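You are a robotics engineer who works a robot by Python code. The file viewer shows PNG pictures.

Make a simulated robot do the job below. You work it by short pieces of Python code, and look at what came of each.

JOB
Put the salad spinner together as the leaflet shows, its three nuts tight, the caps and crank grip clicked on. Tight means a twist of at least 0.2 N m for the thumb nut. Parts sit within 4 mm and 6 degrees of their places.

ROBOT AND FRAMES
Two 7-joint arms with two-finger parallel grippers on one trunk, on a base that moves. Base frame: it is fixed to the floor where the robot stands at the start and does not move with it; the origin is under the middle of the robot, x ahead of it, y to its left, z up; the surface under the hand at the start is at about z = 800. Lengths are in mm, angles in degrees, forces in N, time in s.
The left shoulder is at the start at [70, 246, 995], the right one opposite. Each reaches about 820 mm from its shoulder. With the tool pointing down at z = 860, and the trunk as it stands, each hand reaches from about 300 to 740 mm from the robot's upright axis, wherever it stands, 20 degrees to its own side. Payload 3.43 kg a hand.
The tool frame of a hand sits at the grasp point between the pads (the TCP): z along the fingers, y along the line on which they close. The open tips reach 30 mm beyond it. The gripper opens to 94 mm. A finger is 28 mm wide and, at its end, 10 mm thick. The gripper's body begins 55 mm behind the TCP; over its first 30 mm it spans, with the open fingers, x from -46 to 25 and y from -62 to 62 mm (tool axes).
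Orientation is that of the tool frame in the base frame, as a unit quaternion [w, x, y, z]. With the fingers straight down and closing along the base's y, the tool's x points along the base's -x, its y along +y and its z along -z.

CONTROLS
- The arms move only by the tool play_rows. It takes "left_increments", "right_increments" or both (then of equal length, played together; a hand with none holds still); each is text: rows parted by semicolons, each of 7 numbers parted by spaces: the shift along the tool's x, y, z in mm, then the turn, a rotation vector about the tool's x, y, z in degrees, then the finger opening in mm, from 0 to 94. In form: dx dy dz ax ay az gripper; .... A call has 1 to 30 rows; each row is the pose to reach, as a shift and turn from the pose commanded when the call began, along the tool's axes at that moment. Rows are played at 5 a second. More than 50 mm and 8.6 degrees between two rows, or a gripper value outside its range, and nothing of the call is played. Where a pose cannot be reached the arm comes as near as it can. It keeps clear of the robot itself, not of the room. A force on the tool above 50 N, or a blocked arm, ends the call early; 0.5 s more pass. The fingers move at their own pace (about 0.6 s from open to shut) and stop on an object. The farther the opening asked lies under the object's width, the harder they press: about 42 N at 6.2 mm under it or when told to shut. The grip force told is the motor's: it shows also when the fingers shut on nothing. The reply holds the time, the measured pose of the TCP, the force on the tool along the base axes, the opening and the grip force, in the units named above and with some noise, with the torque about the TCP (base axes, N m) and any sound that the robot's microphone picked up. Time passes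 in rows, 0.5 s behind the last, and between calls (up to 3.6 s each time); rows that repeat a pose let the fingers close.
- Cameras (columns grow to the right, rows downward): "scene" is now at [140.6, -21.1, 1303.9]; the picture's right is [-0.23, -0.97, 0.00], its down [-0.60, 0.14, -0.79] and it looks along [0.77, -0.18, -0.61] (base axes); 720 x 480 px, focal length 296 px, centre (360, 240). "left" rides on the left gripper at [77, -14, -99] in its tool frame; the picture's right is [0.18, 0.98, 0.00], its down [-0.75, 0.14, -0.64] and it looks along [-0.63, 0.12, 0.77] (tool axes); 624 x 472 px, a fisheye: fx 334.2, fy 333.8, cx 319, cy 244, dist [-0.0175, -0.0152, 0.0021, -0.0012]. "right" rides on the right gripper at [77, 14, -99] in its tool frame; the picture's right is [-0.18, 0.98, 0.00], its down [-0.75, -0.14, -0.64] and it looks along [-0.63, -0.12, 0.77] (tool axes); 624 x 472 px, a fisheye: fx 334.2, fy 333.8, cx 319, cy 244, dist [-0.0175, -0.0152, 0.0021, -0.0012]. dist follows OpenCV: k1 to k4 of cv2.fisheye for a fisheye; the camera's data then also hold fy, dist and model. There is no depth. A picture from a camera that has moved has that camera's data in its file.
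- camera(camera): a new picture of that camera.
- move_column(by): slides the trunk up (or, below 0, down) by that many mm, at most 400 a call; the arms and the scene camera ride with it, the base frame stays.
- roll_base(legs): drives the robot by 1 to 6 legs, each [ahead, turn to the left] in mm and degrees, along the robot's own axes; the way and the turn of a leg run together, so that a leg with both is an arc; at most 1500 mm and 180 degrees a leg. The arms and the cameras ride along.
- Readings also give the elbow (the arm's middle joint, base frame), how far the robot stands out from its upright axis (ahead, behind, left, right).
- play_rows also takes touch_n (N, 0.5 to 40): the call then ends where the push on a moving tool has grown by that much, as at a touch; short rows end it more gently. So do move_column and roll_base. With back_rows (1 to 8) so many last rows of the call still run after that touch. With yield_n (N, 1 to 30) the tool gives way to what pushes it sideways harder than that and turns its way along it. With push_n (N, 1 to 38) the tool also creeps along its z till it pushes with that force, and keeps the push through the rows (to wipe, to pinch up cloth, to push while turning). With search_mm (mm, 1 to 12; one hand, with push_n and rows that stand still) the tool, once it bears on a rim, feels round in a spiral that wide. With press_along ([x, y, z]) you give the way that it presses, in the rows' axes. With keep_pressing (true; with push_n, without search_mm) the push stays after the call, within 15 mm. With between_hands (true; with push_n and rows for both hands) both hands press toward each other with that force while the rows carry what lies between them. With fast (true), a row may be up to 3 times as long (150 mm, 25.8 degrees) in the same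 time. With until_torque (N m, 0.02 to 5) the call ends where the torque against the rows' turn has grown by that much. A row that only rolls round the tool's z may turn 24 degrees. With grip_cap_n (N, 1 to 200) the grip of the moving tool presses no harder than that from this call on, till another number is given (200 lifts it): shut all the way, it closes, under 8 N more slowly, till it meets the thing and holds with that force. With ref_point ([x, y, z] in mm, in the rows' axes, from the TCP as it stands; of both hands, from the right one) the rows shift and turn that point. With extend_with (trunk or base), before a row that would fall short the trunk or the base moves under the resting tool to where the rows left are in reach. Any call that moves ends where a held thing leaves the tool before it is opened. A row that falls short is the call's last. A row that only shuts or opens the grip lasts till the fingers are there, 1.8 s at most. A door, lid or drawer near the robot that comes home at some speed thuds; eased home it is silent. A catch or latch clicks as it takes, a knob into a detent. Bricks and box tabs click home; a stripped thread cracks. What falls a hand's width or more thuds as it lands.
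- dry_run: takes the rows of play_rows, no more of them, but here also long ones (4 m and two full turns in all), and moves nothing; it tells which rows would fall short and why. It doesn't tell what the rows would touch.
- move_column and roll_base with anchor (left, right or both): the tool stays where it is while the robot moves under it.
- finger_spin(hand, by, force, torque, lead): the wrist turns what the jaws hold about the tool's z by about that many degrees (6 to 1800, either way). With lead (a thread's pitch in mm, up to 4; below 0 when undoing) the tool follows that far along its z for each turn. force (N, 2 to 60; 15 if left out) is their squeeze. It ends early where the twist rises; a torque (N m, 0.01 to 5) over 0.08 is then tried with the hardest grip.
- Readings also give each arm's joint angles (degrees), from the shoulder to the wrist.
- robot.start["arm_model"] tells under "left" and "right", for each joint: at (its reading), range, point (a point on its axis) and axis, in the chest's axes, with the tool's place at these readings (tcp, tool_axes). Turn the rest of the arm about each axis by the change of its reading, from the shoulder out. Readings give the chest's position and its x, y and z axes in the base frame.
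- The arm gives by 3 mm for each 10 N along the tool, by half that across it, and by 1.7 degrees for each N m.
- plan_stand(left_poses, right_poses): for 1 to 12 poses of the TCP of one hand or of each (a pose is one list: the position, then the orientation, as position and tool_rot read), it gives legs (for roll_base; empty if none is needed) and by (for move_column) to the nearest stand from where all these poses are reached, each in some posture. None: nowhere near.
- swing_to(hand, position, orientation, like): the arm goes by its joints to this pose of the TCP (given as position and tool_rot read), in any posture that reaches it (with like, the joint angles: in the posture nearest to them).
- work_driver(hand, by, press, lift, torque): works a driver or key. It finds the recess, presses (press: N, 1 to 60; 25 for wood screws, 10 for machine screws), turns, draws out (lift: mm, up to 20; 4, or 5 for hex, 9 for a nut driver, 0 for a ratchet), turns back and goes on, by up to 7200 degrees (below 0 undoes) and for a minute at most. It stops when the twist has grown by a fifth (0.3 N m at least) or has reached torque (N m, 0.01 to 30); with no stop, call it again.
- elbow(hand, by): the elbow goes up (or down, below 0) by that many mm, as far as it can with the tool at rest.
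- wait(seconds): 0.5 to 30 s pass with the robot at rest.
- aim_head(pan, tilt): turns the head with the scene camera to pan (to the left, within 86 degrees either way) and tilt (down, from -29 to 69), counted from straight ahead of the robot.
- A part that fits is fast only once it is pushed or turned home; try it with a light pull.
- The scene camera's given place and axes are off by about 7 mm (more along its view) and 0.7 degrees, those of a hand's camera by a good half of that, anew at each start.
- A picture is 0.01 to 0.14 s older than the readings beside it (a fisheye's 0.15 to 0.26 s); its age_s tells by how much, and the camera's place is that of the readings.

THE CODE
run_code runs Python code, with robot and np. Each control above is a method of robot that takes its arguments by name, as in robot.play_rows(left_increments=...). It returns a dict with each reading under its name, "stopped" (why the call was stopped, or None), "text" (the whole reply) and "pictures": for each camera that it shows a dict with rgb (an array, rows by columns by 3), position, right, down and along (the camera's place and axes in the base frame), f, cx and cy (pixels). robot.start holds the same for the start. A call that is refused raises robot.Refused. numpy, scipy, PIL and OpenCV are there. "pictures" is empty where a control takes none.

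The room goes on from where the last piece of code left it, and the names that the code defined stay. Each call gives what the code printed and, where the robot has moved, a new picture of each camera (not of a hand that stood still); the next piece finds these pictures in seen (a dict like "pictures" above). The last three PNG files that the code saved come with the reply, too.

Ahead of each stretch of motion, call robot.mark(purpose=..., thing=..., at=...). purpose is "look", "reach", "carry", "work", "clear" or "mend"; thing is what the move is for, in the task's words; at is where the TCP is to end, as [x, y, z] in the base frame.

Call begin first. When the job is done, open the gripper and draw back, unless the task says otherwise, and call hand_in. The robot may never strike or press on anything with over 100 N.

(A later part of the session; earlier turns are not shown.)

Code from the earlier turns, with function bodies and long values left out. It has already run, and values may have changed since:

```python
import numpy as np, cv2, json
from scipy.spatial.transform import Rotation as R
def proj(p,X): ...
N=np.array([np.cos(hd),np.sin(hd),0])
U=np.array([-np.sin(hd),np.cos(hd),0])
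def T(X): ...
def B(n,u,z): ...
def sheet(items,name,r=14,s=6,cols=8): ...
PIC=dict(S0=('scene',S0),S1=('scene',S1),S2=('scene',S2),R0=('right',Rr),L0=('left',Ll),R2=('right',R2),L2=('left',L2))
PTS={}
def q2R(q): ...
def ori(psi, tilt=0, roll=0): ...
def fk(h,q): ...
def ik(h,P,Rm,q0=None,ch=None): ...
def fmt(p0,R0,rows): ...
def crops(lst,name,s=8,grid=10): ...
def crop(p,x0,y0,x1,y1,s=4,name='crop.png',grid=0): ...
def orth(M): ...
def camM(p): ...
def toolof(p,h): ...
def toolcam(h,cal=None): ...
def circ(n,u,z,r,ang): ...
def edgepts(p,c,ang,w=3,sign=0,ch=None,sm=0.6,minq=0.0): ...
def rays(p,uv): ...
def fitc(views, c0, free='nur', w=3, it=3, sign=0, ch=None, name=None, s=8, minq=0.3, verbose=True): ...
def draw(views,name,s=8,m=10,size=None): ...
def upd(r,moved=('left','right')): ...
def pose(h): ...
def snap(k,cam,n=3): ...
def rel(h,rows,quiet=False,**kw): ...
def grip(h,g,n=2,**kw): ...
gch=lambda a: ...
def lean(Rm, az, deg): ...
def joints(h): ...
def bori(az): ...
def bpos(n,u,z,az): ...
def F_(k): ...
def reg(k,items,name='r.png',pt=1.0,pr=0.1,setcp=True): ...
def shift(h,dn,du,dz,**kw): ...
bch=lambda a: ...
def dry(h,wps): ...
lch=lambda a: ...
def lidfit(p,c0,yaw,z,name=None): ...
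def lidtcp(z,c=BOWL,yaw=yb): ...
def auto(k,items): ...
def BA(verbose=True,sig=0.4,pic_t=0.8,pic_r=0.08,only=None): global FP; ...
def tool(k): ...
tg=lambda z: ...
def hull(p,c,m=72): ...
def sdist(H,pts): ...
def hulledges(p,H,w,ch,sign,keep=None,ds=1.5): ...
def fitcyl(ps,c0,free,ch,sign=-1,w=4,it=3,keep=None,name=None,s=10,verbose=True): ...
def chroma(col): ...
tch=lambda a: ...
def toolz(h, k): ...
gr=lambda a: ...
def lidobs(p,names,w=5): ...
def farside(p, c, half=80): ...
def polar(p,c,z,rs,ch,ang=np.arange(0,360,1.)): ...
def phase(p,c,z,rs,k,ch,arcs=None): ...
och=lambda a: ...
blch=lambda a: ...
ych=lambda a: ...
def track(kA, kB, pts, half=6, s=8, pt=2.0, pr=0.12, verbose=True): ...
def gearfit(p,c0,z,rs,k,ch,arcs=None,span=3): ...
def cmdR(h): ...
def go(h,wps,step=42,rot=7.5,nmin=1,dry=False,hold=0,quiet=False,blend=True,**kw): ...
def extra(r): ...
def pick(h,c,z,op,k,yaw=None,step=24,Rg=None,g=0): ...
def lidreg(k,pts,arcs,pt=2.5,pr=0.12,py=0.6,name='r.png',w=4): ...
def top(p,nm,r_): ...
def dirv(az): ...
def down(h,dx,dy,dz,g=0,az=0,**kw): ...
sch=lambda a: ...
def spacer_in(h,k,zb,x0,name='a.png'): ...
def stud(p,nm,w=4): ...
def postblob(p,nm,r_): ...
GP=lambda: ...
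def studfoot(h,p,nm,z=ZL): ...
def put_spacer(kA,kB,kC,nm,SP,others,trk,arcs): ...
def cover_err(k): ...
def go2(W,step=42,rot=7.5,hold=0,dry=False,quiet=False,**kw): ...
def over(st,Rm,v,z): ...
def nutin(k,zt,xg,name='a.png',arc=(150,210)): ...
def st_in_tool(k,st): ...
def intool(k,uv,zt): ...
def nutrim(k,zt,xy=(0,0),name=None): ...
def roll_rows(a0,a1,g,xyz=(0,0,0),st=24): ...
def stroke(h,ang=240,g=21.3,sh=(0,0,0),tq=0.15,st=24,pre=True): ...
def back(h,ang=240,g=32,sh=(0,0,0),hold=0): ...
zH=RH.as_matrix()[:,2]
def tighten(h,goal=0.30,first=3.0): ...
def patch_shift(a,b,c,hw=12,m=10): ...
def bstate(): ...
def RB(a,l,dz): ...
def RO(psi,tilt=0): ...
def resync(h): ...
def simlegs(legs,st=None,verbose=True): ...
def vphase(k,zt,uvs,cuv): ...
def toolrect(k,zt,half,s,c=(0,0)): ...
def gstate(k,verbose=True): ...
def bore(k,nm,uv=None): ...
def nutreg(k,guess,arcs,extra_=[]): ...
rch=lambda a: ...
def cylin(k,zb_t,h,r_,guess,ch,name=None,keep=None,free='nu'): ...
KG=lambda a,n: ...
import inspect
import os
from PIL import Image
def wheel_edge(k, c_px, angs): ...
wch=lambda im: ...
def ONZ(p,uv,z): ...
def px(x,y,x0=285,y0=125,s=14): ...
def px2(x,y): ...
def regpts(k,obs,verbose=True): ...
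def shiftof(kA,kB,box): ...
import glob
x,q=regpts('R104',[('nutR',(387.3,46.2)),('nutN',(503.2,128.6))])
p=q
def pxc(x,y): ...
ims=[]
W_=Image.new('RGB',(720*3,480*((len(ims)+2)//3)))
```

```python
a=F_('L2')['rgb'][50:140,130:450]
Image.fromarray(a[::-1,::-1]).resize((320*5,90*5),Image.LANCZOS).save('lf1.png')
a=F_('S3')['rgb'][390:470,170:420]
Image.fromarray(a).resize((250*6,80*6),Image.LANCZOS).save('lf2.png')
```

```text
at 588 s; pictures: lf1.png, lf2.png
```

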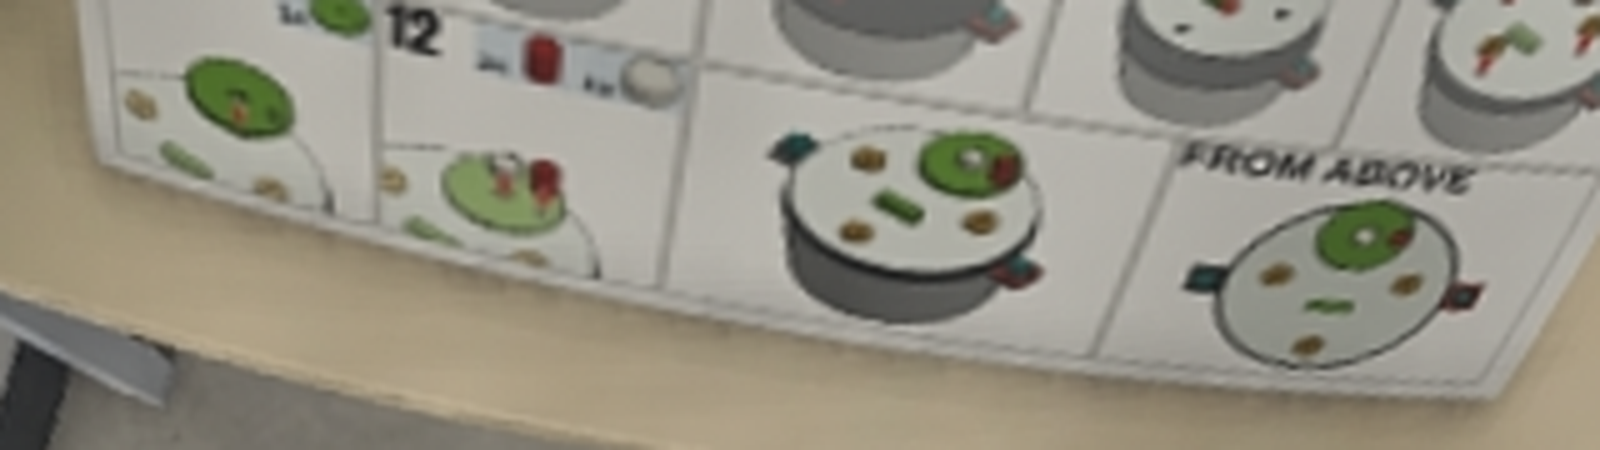

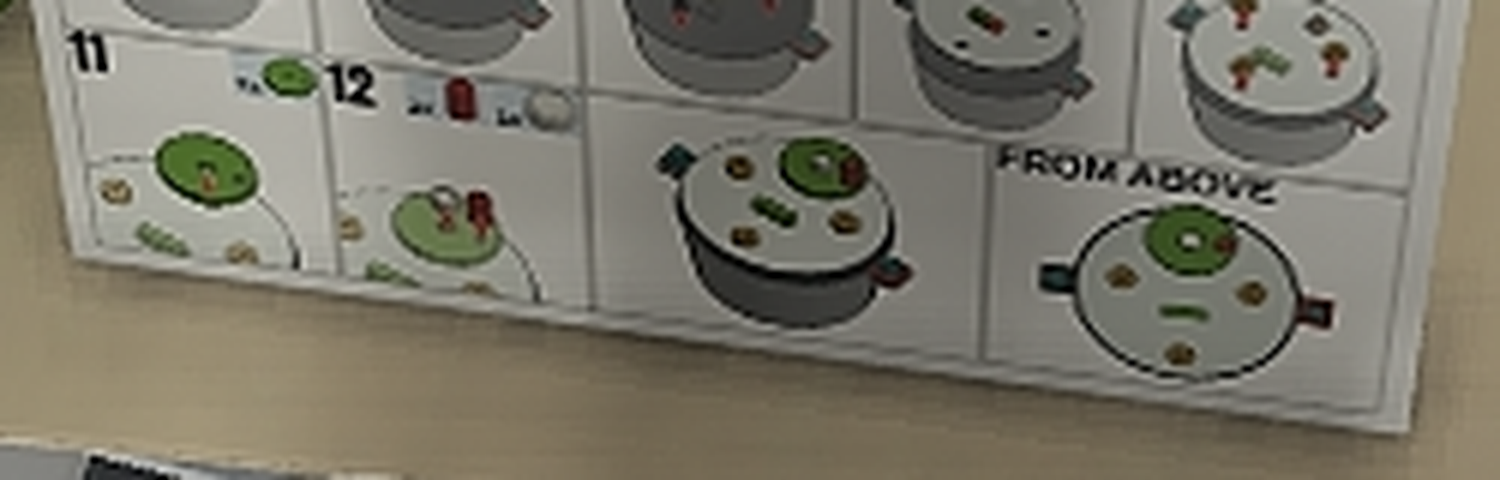

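```python
def topv(k,c,z,half=12,s=30,q=None):
    p=q or F_(k); g=np.arange(-half,half,1/s)
    nn_,uu_=np.meshgrid(-g,-g,indexing='ij')
    X=B(c[0],c[1],z)[None,None,:]+nn_[...,None]*N+uu_[...,None]*U
    uv=proj(p,X.reshape(-1,3)); uv=np.asarray(uv).reshape(len(g),len(g),2).astype(np.float32)
    return cv2.remap(p['rgb'],uv[...,0],uv[...,1],cv2.INTER_CUBIC)
cs={'R84':(499.6,629),'R86':(499.6,629),'R87':(499.6,629),'R90':(499.6,629),'R92':(499.6,629),'R93':(499.6,629),'R97':tuple(T(PTS['opin'])[:2])}
tl=[]
for k,c in cs.items():
    a=topv(k,c,927.3,half=11,s=20).copy(); cv2.putText(a,k,(5,25),0,0.8,(255,255,255),2); tl.append(a)
tl.append(np.zeros_like(tl[0]))
Image.fromarray(np.vstack([np.hstack(tl[:4]),np.hstack(tl[4:])])).save('hexes.png')
```

```text
at 588 s; pictures: hexes.png
```

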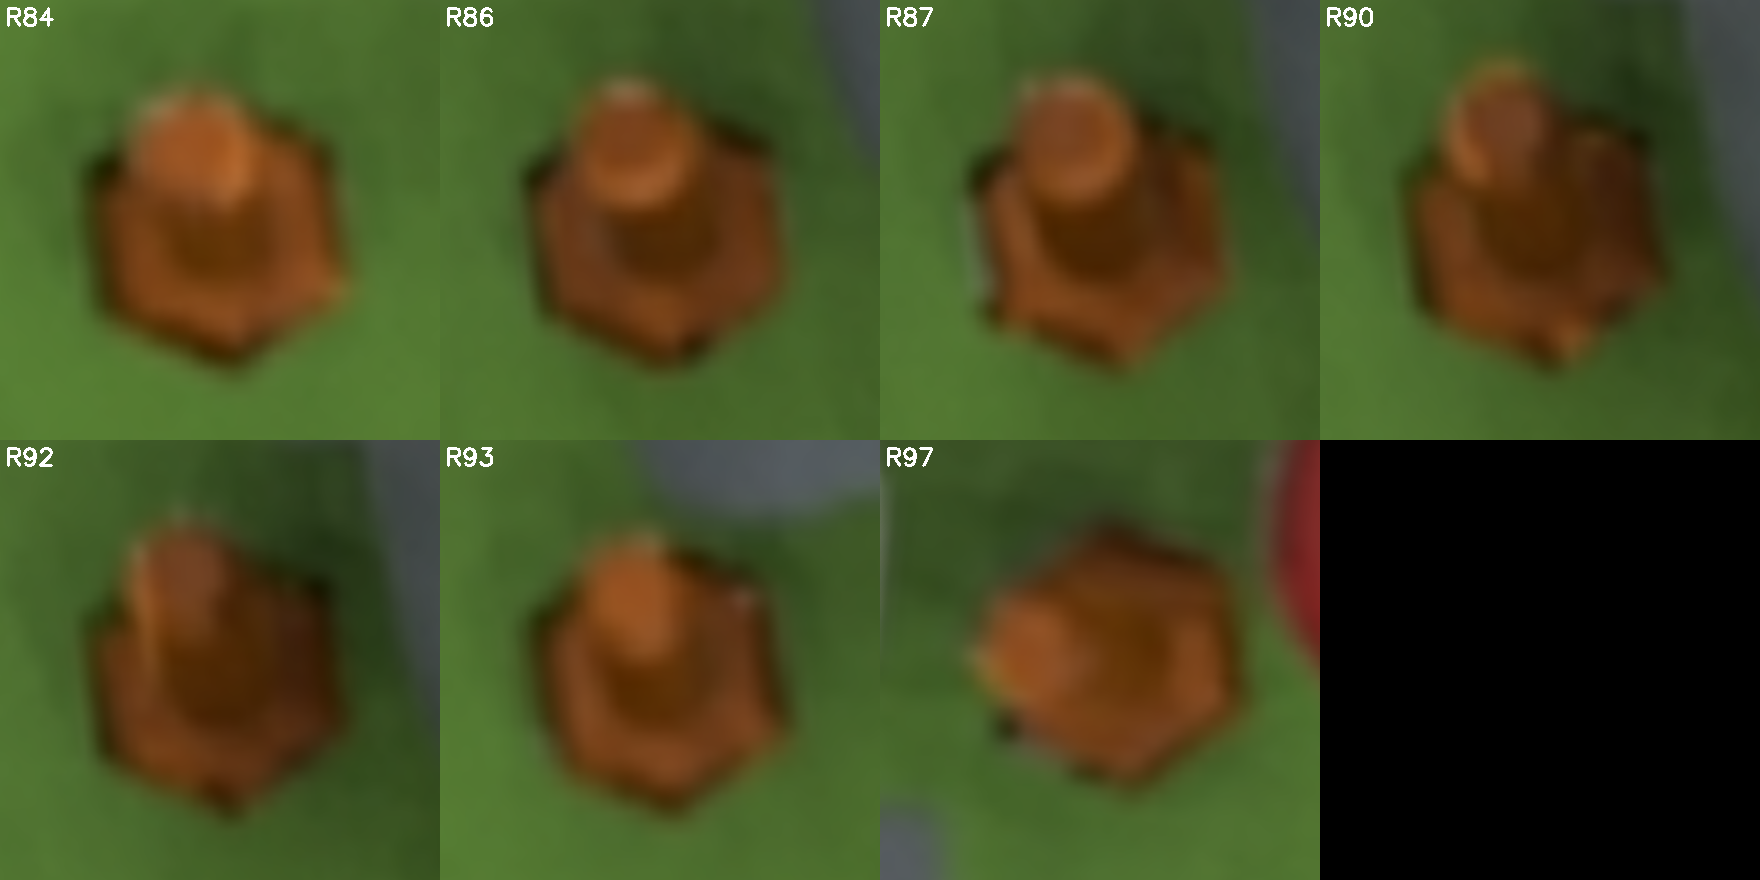

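```python
def blobc(k,uv,chf,rad,z,q=None,thr=0.5):
    p=q or F_(k); c=T(ONZ(p,uv,z))[:2]
    a=topv(k,c,z,half=rad,s=8,q=p).astype(float)
    return c,a
# views rectified at the height of each feature
p86=F_('R86')
print('teal',T(ONZ(p86,(156.3,62.3),913)),T(ONZ(p86,(541.5,66),913)))
tR=T(ONZ(p86,(156.3,62.3),913)); tL=T(ONZ(p86,(541.5,66),913))
print('tab line az',np.degrees(np.arctan2(tR[1]-tL[1],tR[0]-tL[0])))
a=topv('R104',(499.5,628.8),927.3,half=45,s=12,q=q).copy()
def dr(a,c0,c,r,half=45,s=12,col=(255,255,255)):
    cv2.circle(a,(int(round((half-(c[1]-c0[1]))*s)),int(round((half-(c[0]-c0[0]))*s))),int(round(r*s)),col,1)
dr(a,(499.5,628.8),(499.5,628.8),39.8); dr(a,(499.5,628.8),(503.4,599.6),8.5); dr(a,(499.5,628.8),(499.5,628.8),11)
Image.fromarray(a).save('w104.png')
a=topv('R93',(499.0,628.8),927.3,half=45,s=12).copy()
dr(a,(499.0,628.8),(499.0,628.8),39.8); dr(a,(499.0,628.8),(502.6,599.6),8.5)
Image.fromarray(a).save('w93.png')
```

```text
teal [438.5  513.33 913.  ] [430.36 736.02 913.  ]
tab line az -87.90732384480442
at 588 s; pictures: w104.png, w93.png
```

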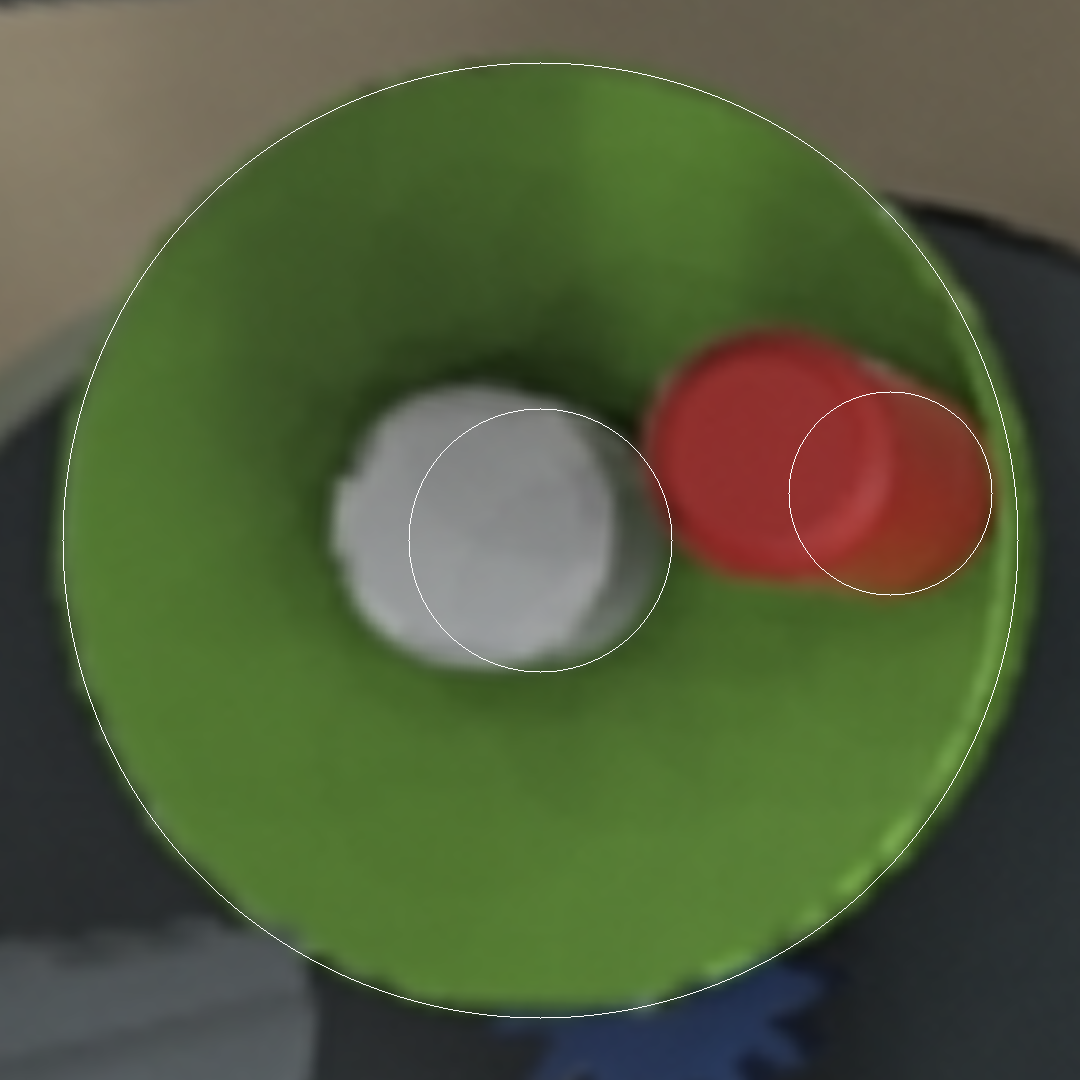

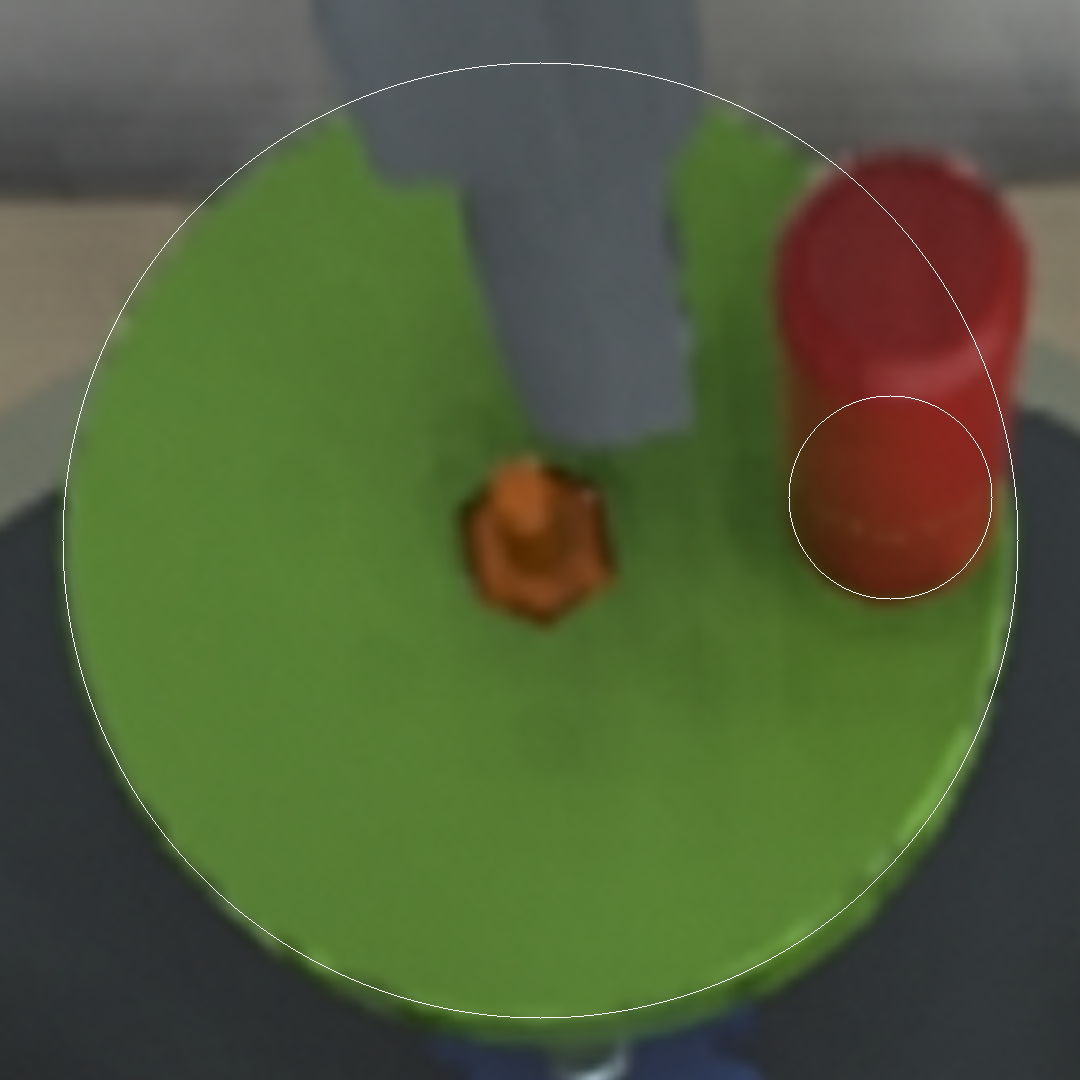

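```python
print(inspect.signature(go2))
snap('L71','left')
PL,RL_=pose('left'); print(T(PL), RL_.apply([0,0,1]), zH)
PR,RR_=pose('right'); print(T(PR))
zl_=RL_.apply([0,0,1])
wL=[(PL-55*zl_,RL_,58),(PL-120*zl_+45*U,RL_,70)]
wR=[(B(490,560,1045),ori(88),60),(B(465,440,1055),ori(70),70)]
print([T(w[0]) for w in wL])
dry('left',wL); dry('right',wR)
Image.fromarray(F_('L71')['rgb']).save('l71.png')
```

```text
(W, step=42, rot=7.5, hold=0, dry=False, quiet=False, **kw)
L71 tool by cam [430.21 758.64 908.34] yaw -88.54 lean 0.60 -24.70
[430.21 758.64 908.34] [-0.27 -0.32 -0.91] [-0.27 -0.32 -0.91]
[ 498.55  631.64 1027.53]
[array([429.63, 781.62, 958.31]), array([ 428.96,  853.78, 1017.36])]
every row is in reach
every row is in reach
at 588 s; pictures: scene, l71.png
```

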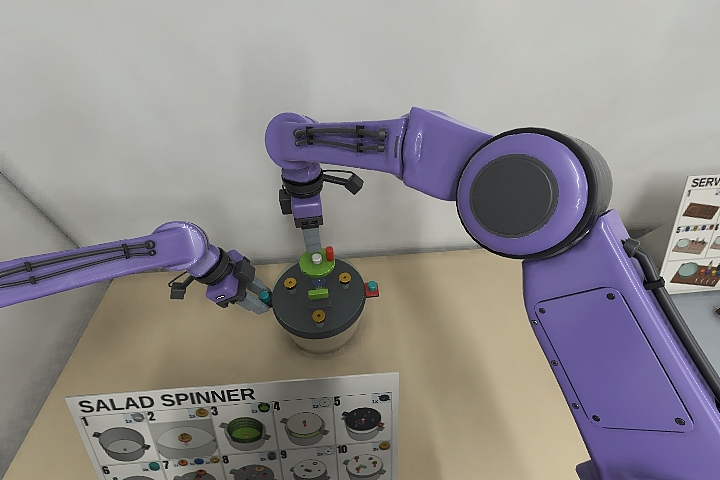

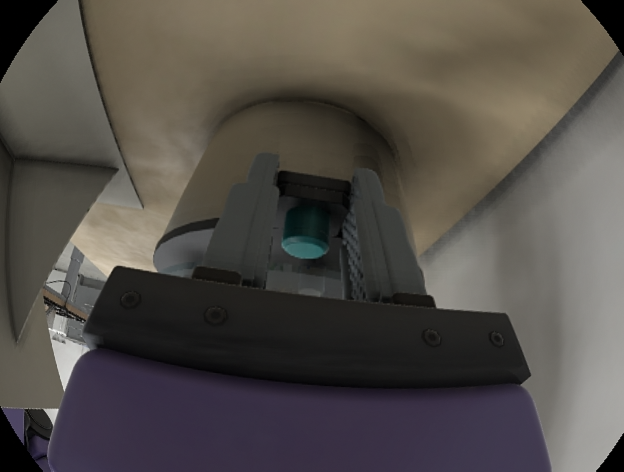

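```python
robot.mark(purpose='clear',thing='salad spinner',at=[float(x) for x in wL[-1][0]])
def torow(P0,R0,P,Rm,g):
    d=R0.inv().apply(P-P0); a=np.degrees((R0.inv()*Rm).as_rotvec()); return [*d,*a,g]
Lw=[(0,0,48),(1,0,56),(10,0,58),(30,0,58),(56,4,60),(84,18,64),(106,34,68),(120,45,70)]
Lrows=[torow(PL,RL_,PL-s_*zl_+o_*U,RL_,g_) for s_,o_,g_ in Lw]
fr=[0.05,0.17,0.33,0.5,0.67,0.82,0.94,1.0]
PRe=B(470,450,1055)
Rrows=[torow(PR,RR_,PR+(PRe-PR)*f_,R.from_rotvec([0,0,np.radians(-20*f_)])*RR_,50+20*f_) for f_ in fr]
tx=lambda rows:'; '.join(' '.join('%.2f'%v for v in r_) for r_ in rows)
r=robot.play_rows(left_increments=tx(Lrows),right_increments=tx(Rrows)); upd(r)
print(r['stopped'], r.get('heard'), T(np.array(r['left_position'])), T(np.array(r['right_position'])), r['left_opening'], r['right_opening'], r['left_ft_force'], r['right_ft_force'])
snap('S27','scene'); snap('L72','left'); snap('R105','right')
crop(F_('S27'),240,220,400,370,s=7,name='s27.png')
Image.fromarray(F_('L72')['rgb']).resize((1248,944),Image.LANCZOS).save('l72.png')
```

```text
None None [ 429.24  855.14 1016.7 ] [ 469.66  448.18 1055.6 ] 69.7 70.3 [0.0, 0.0, -0.6] [0.3, -0.1, 0.4]
L72 tool by cam [ 428.57  855.1  1016.89] yaw -88.53 lean 0.35 -24.87
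R105 tool by cam [ 468.57  448.07 1053.98] yaw 75.03 lean 0.05 -0.04
at 591 s; pictures: scene, right, left, s27.png, l72.png
```

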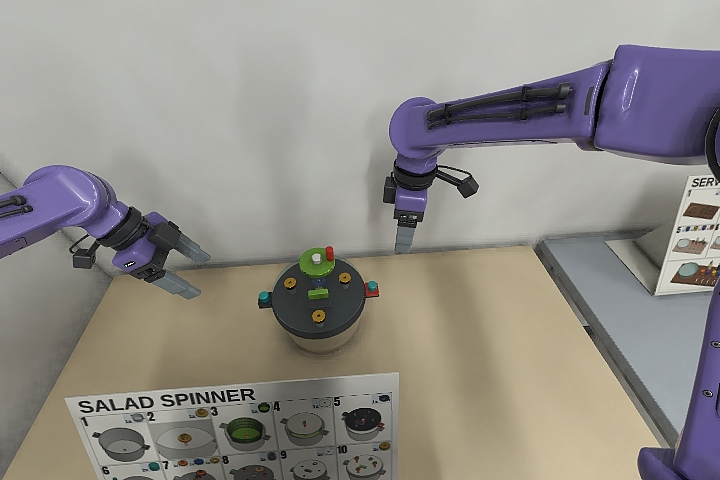

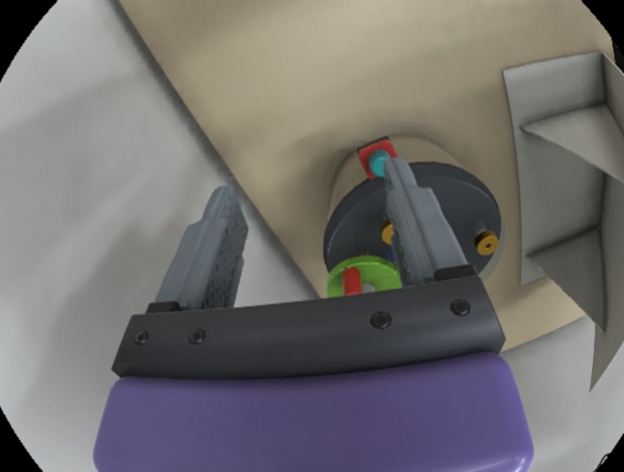

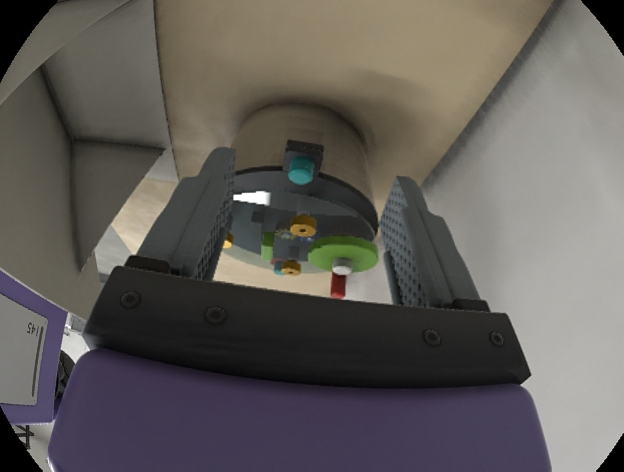

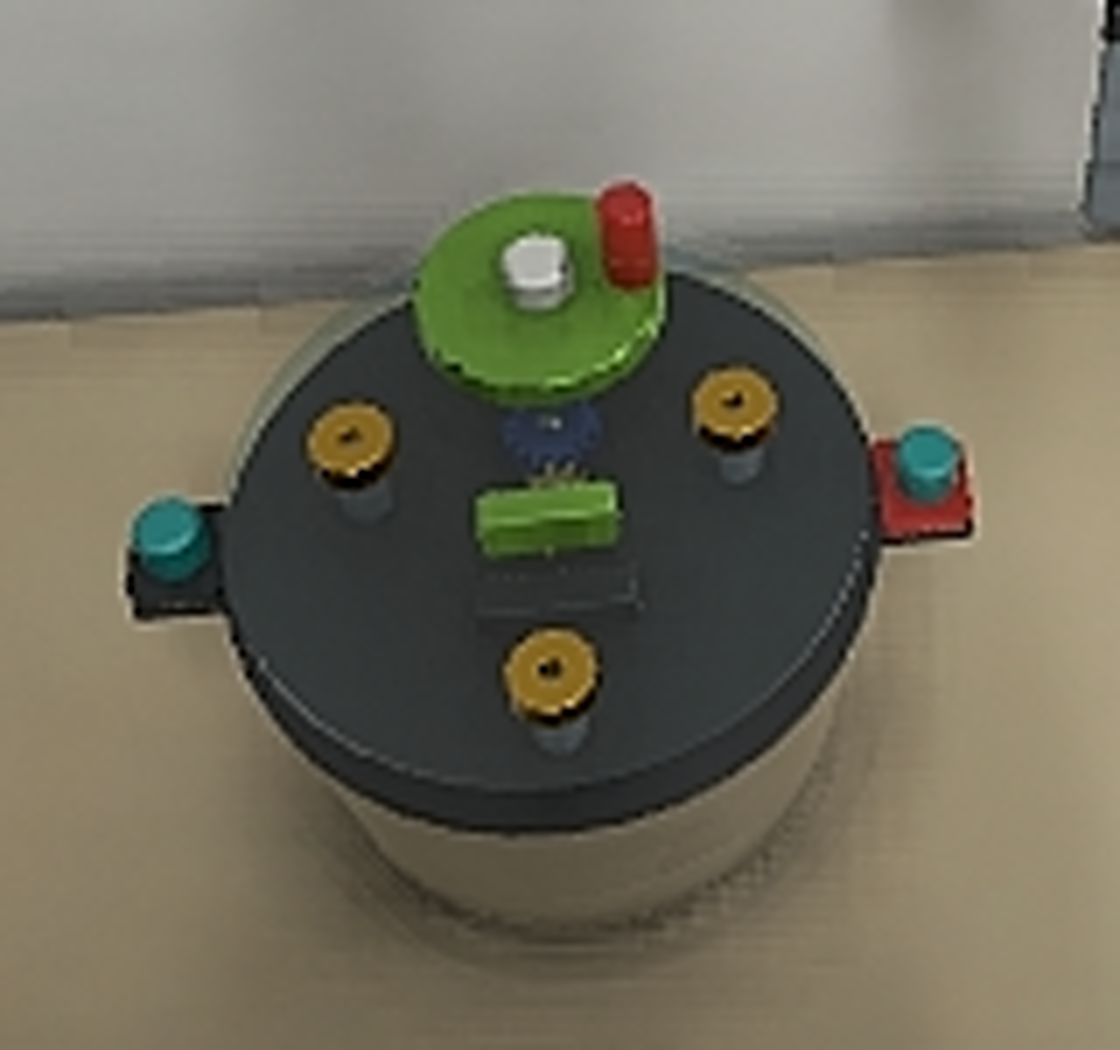

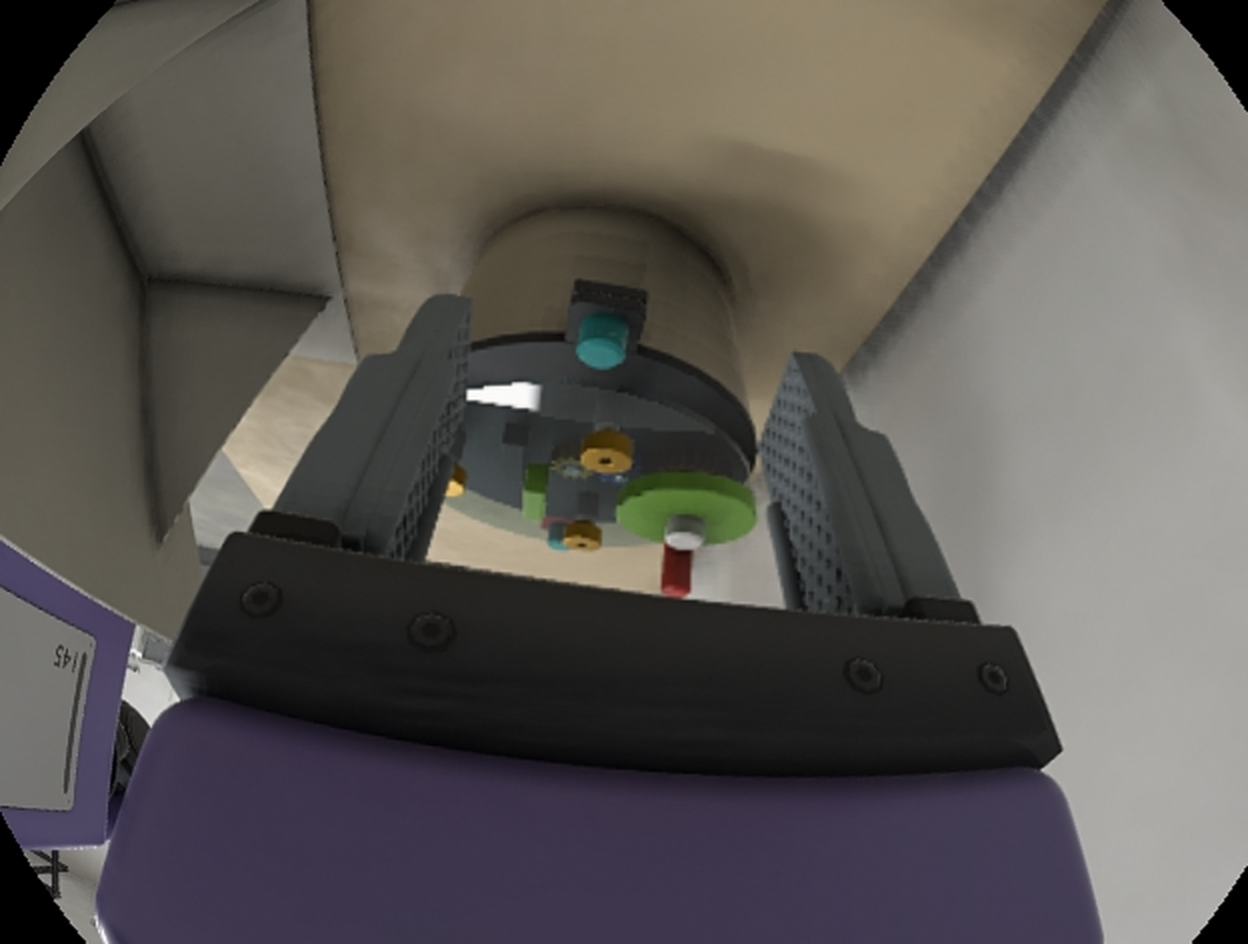

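Request:
hand_in()

```text
Handed in.
```

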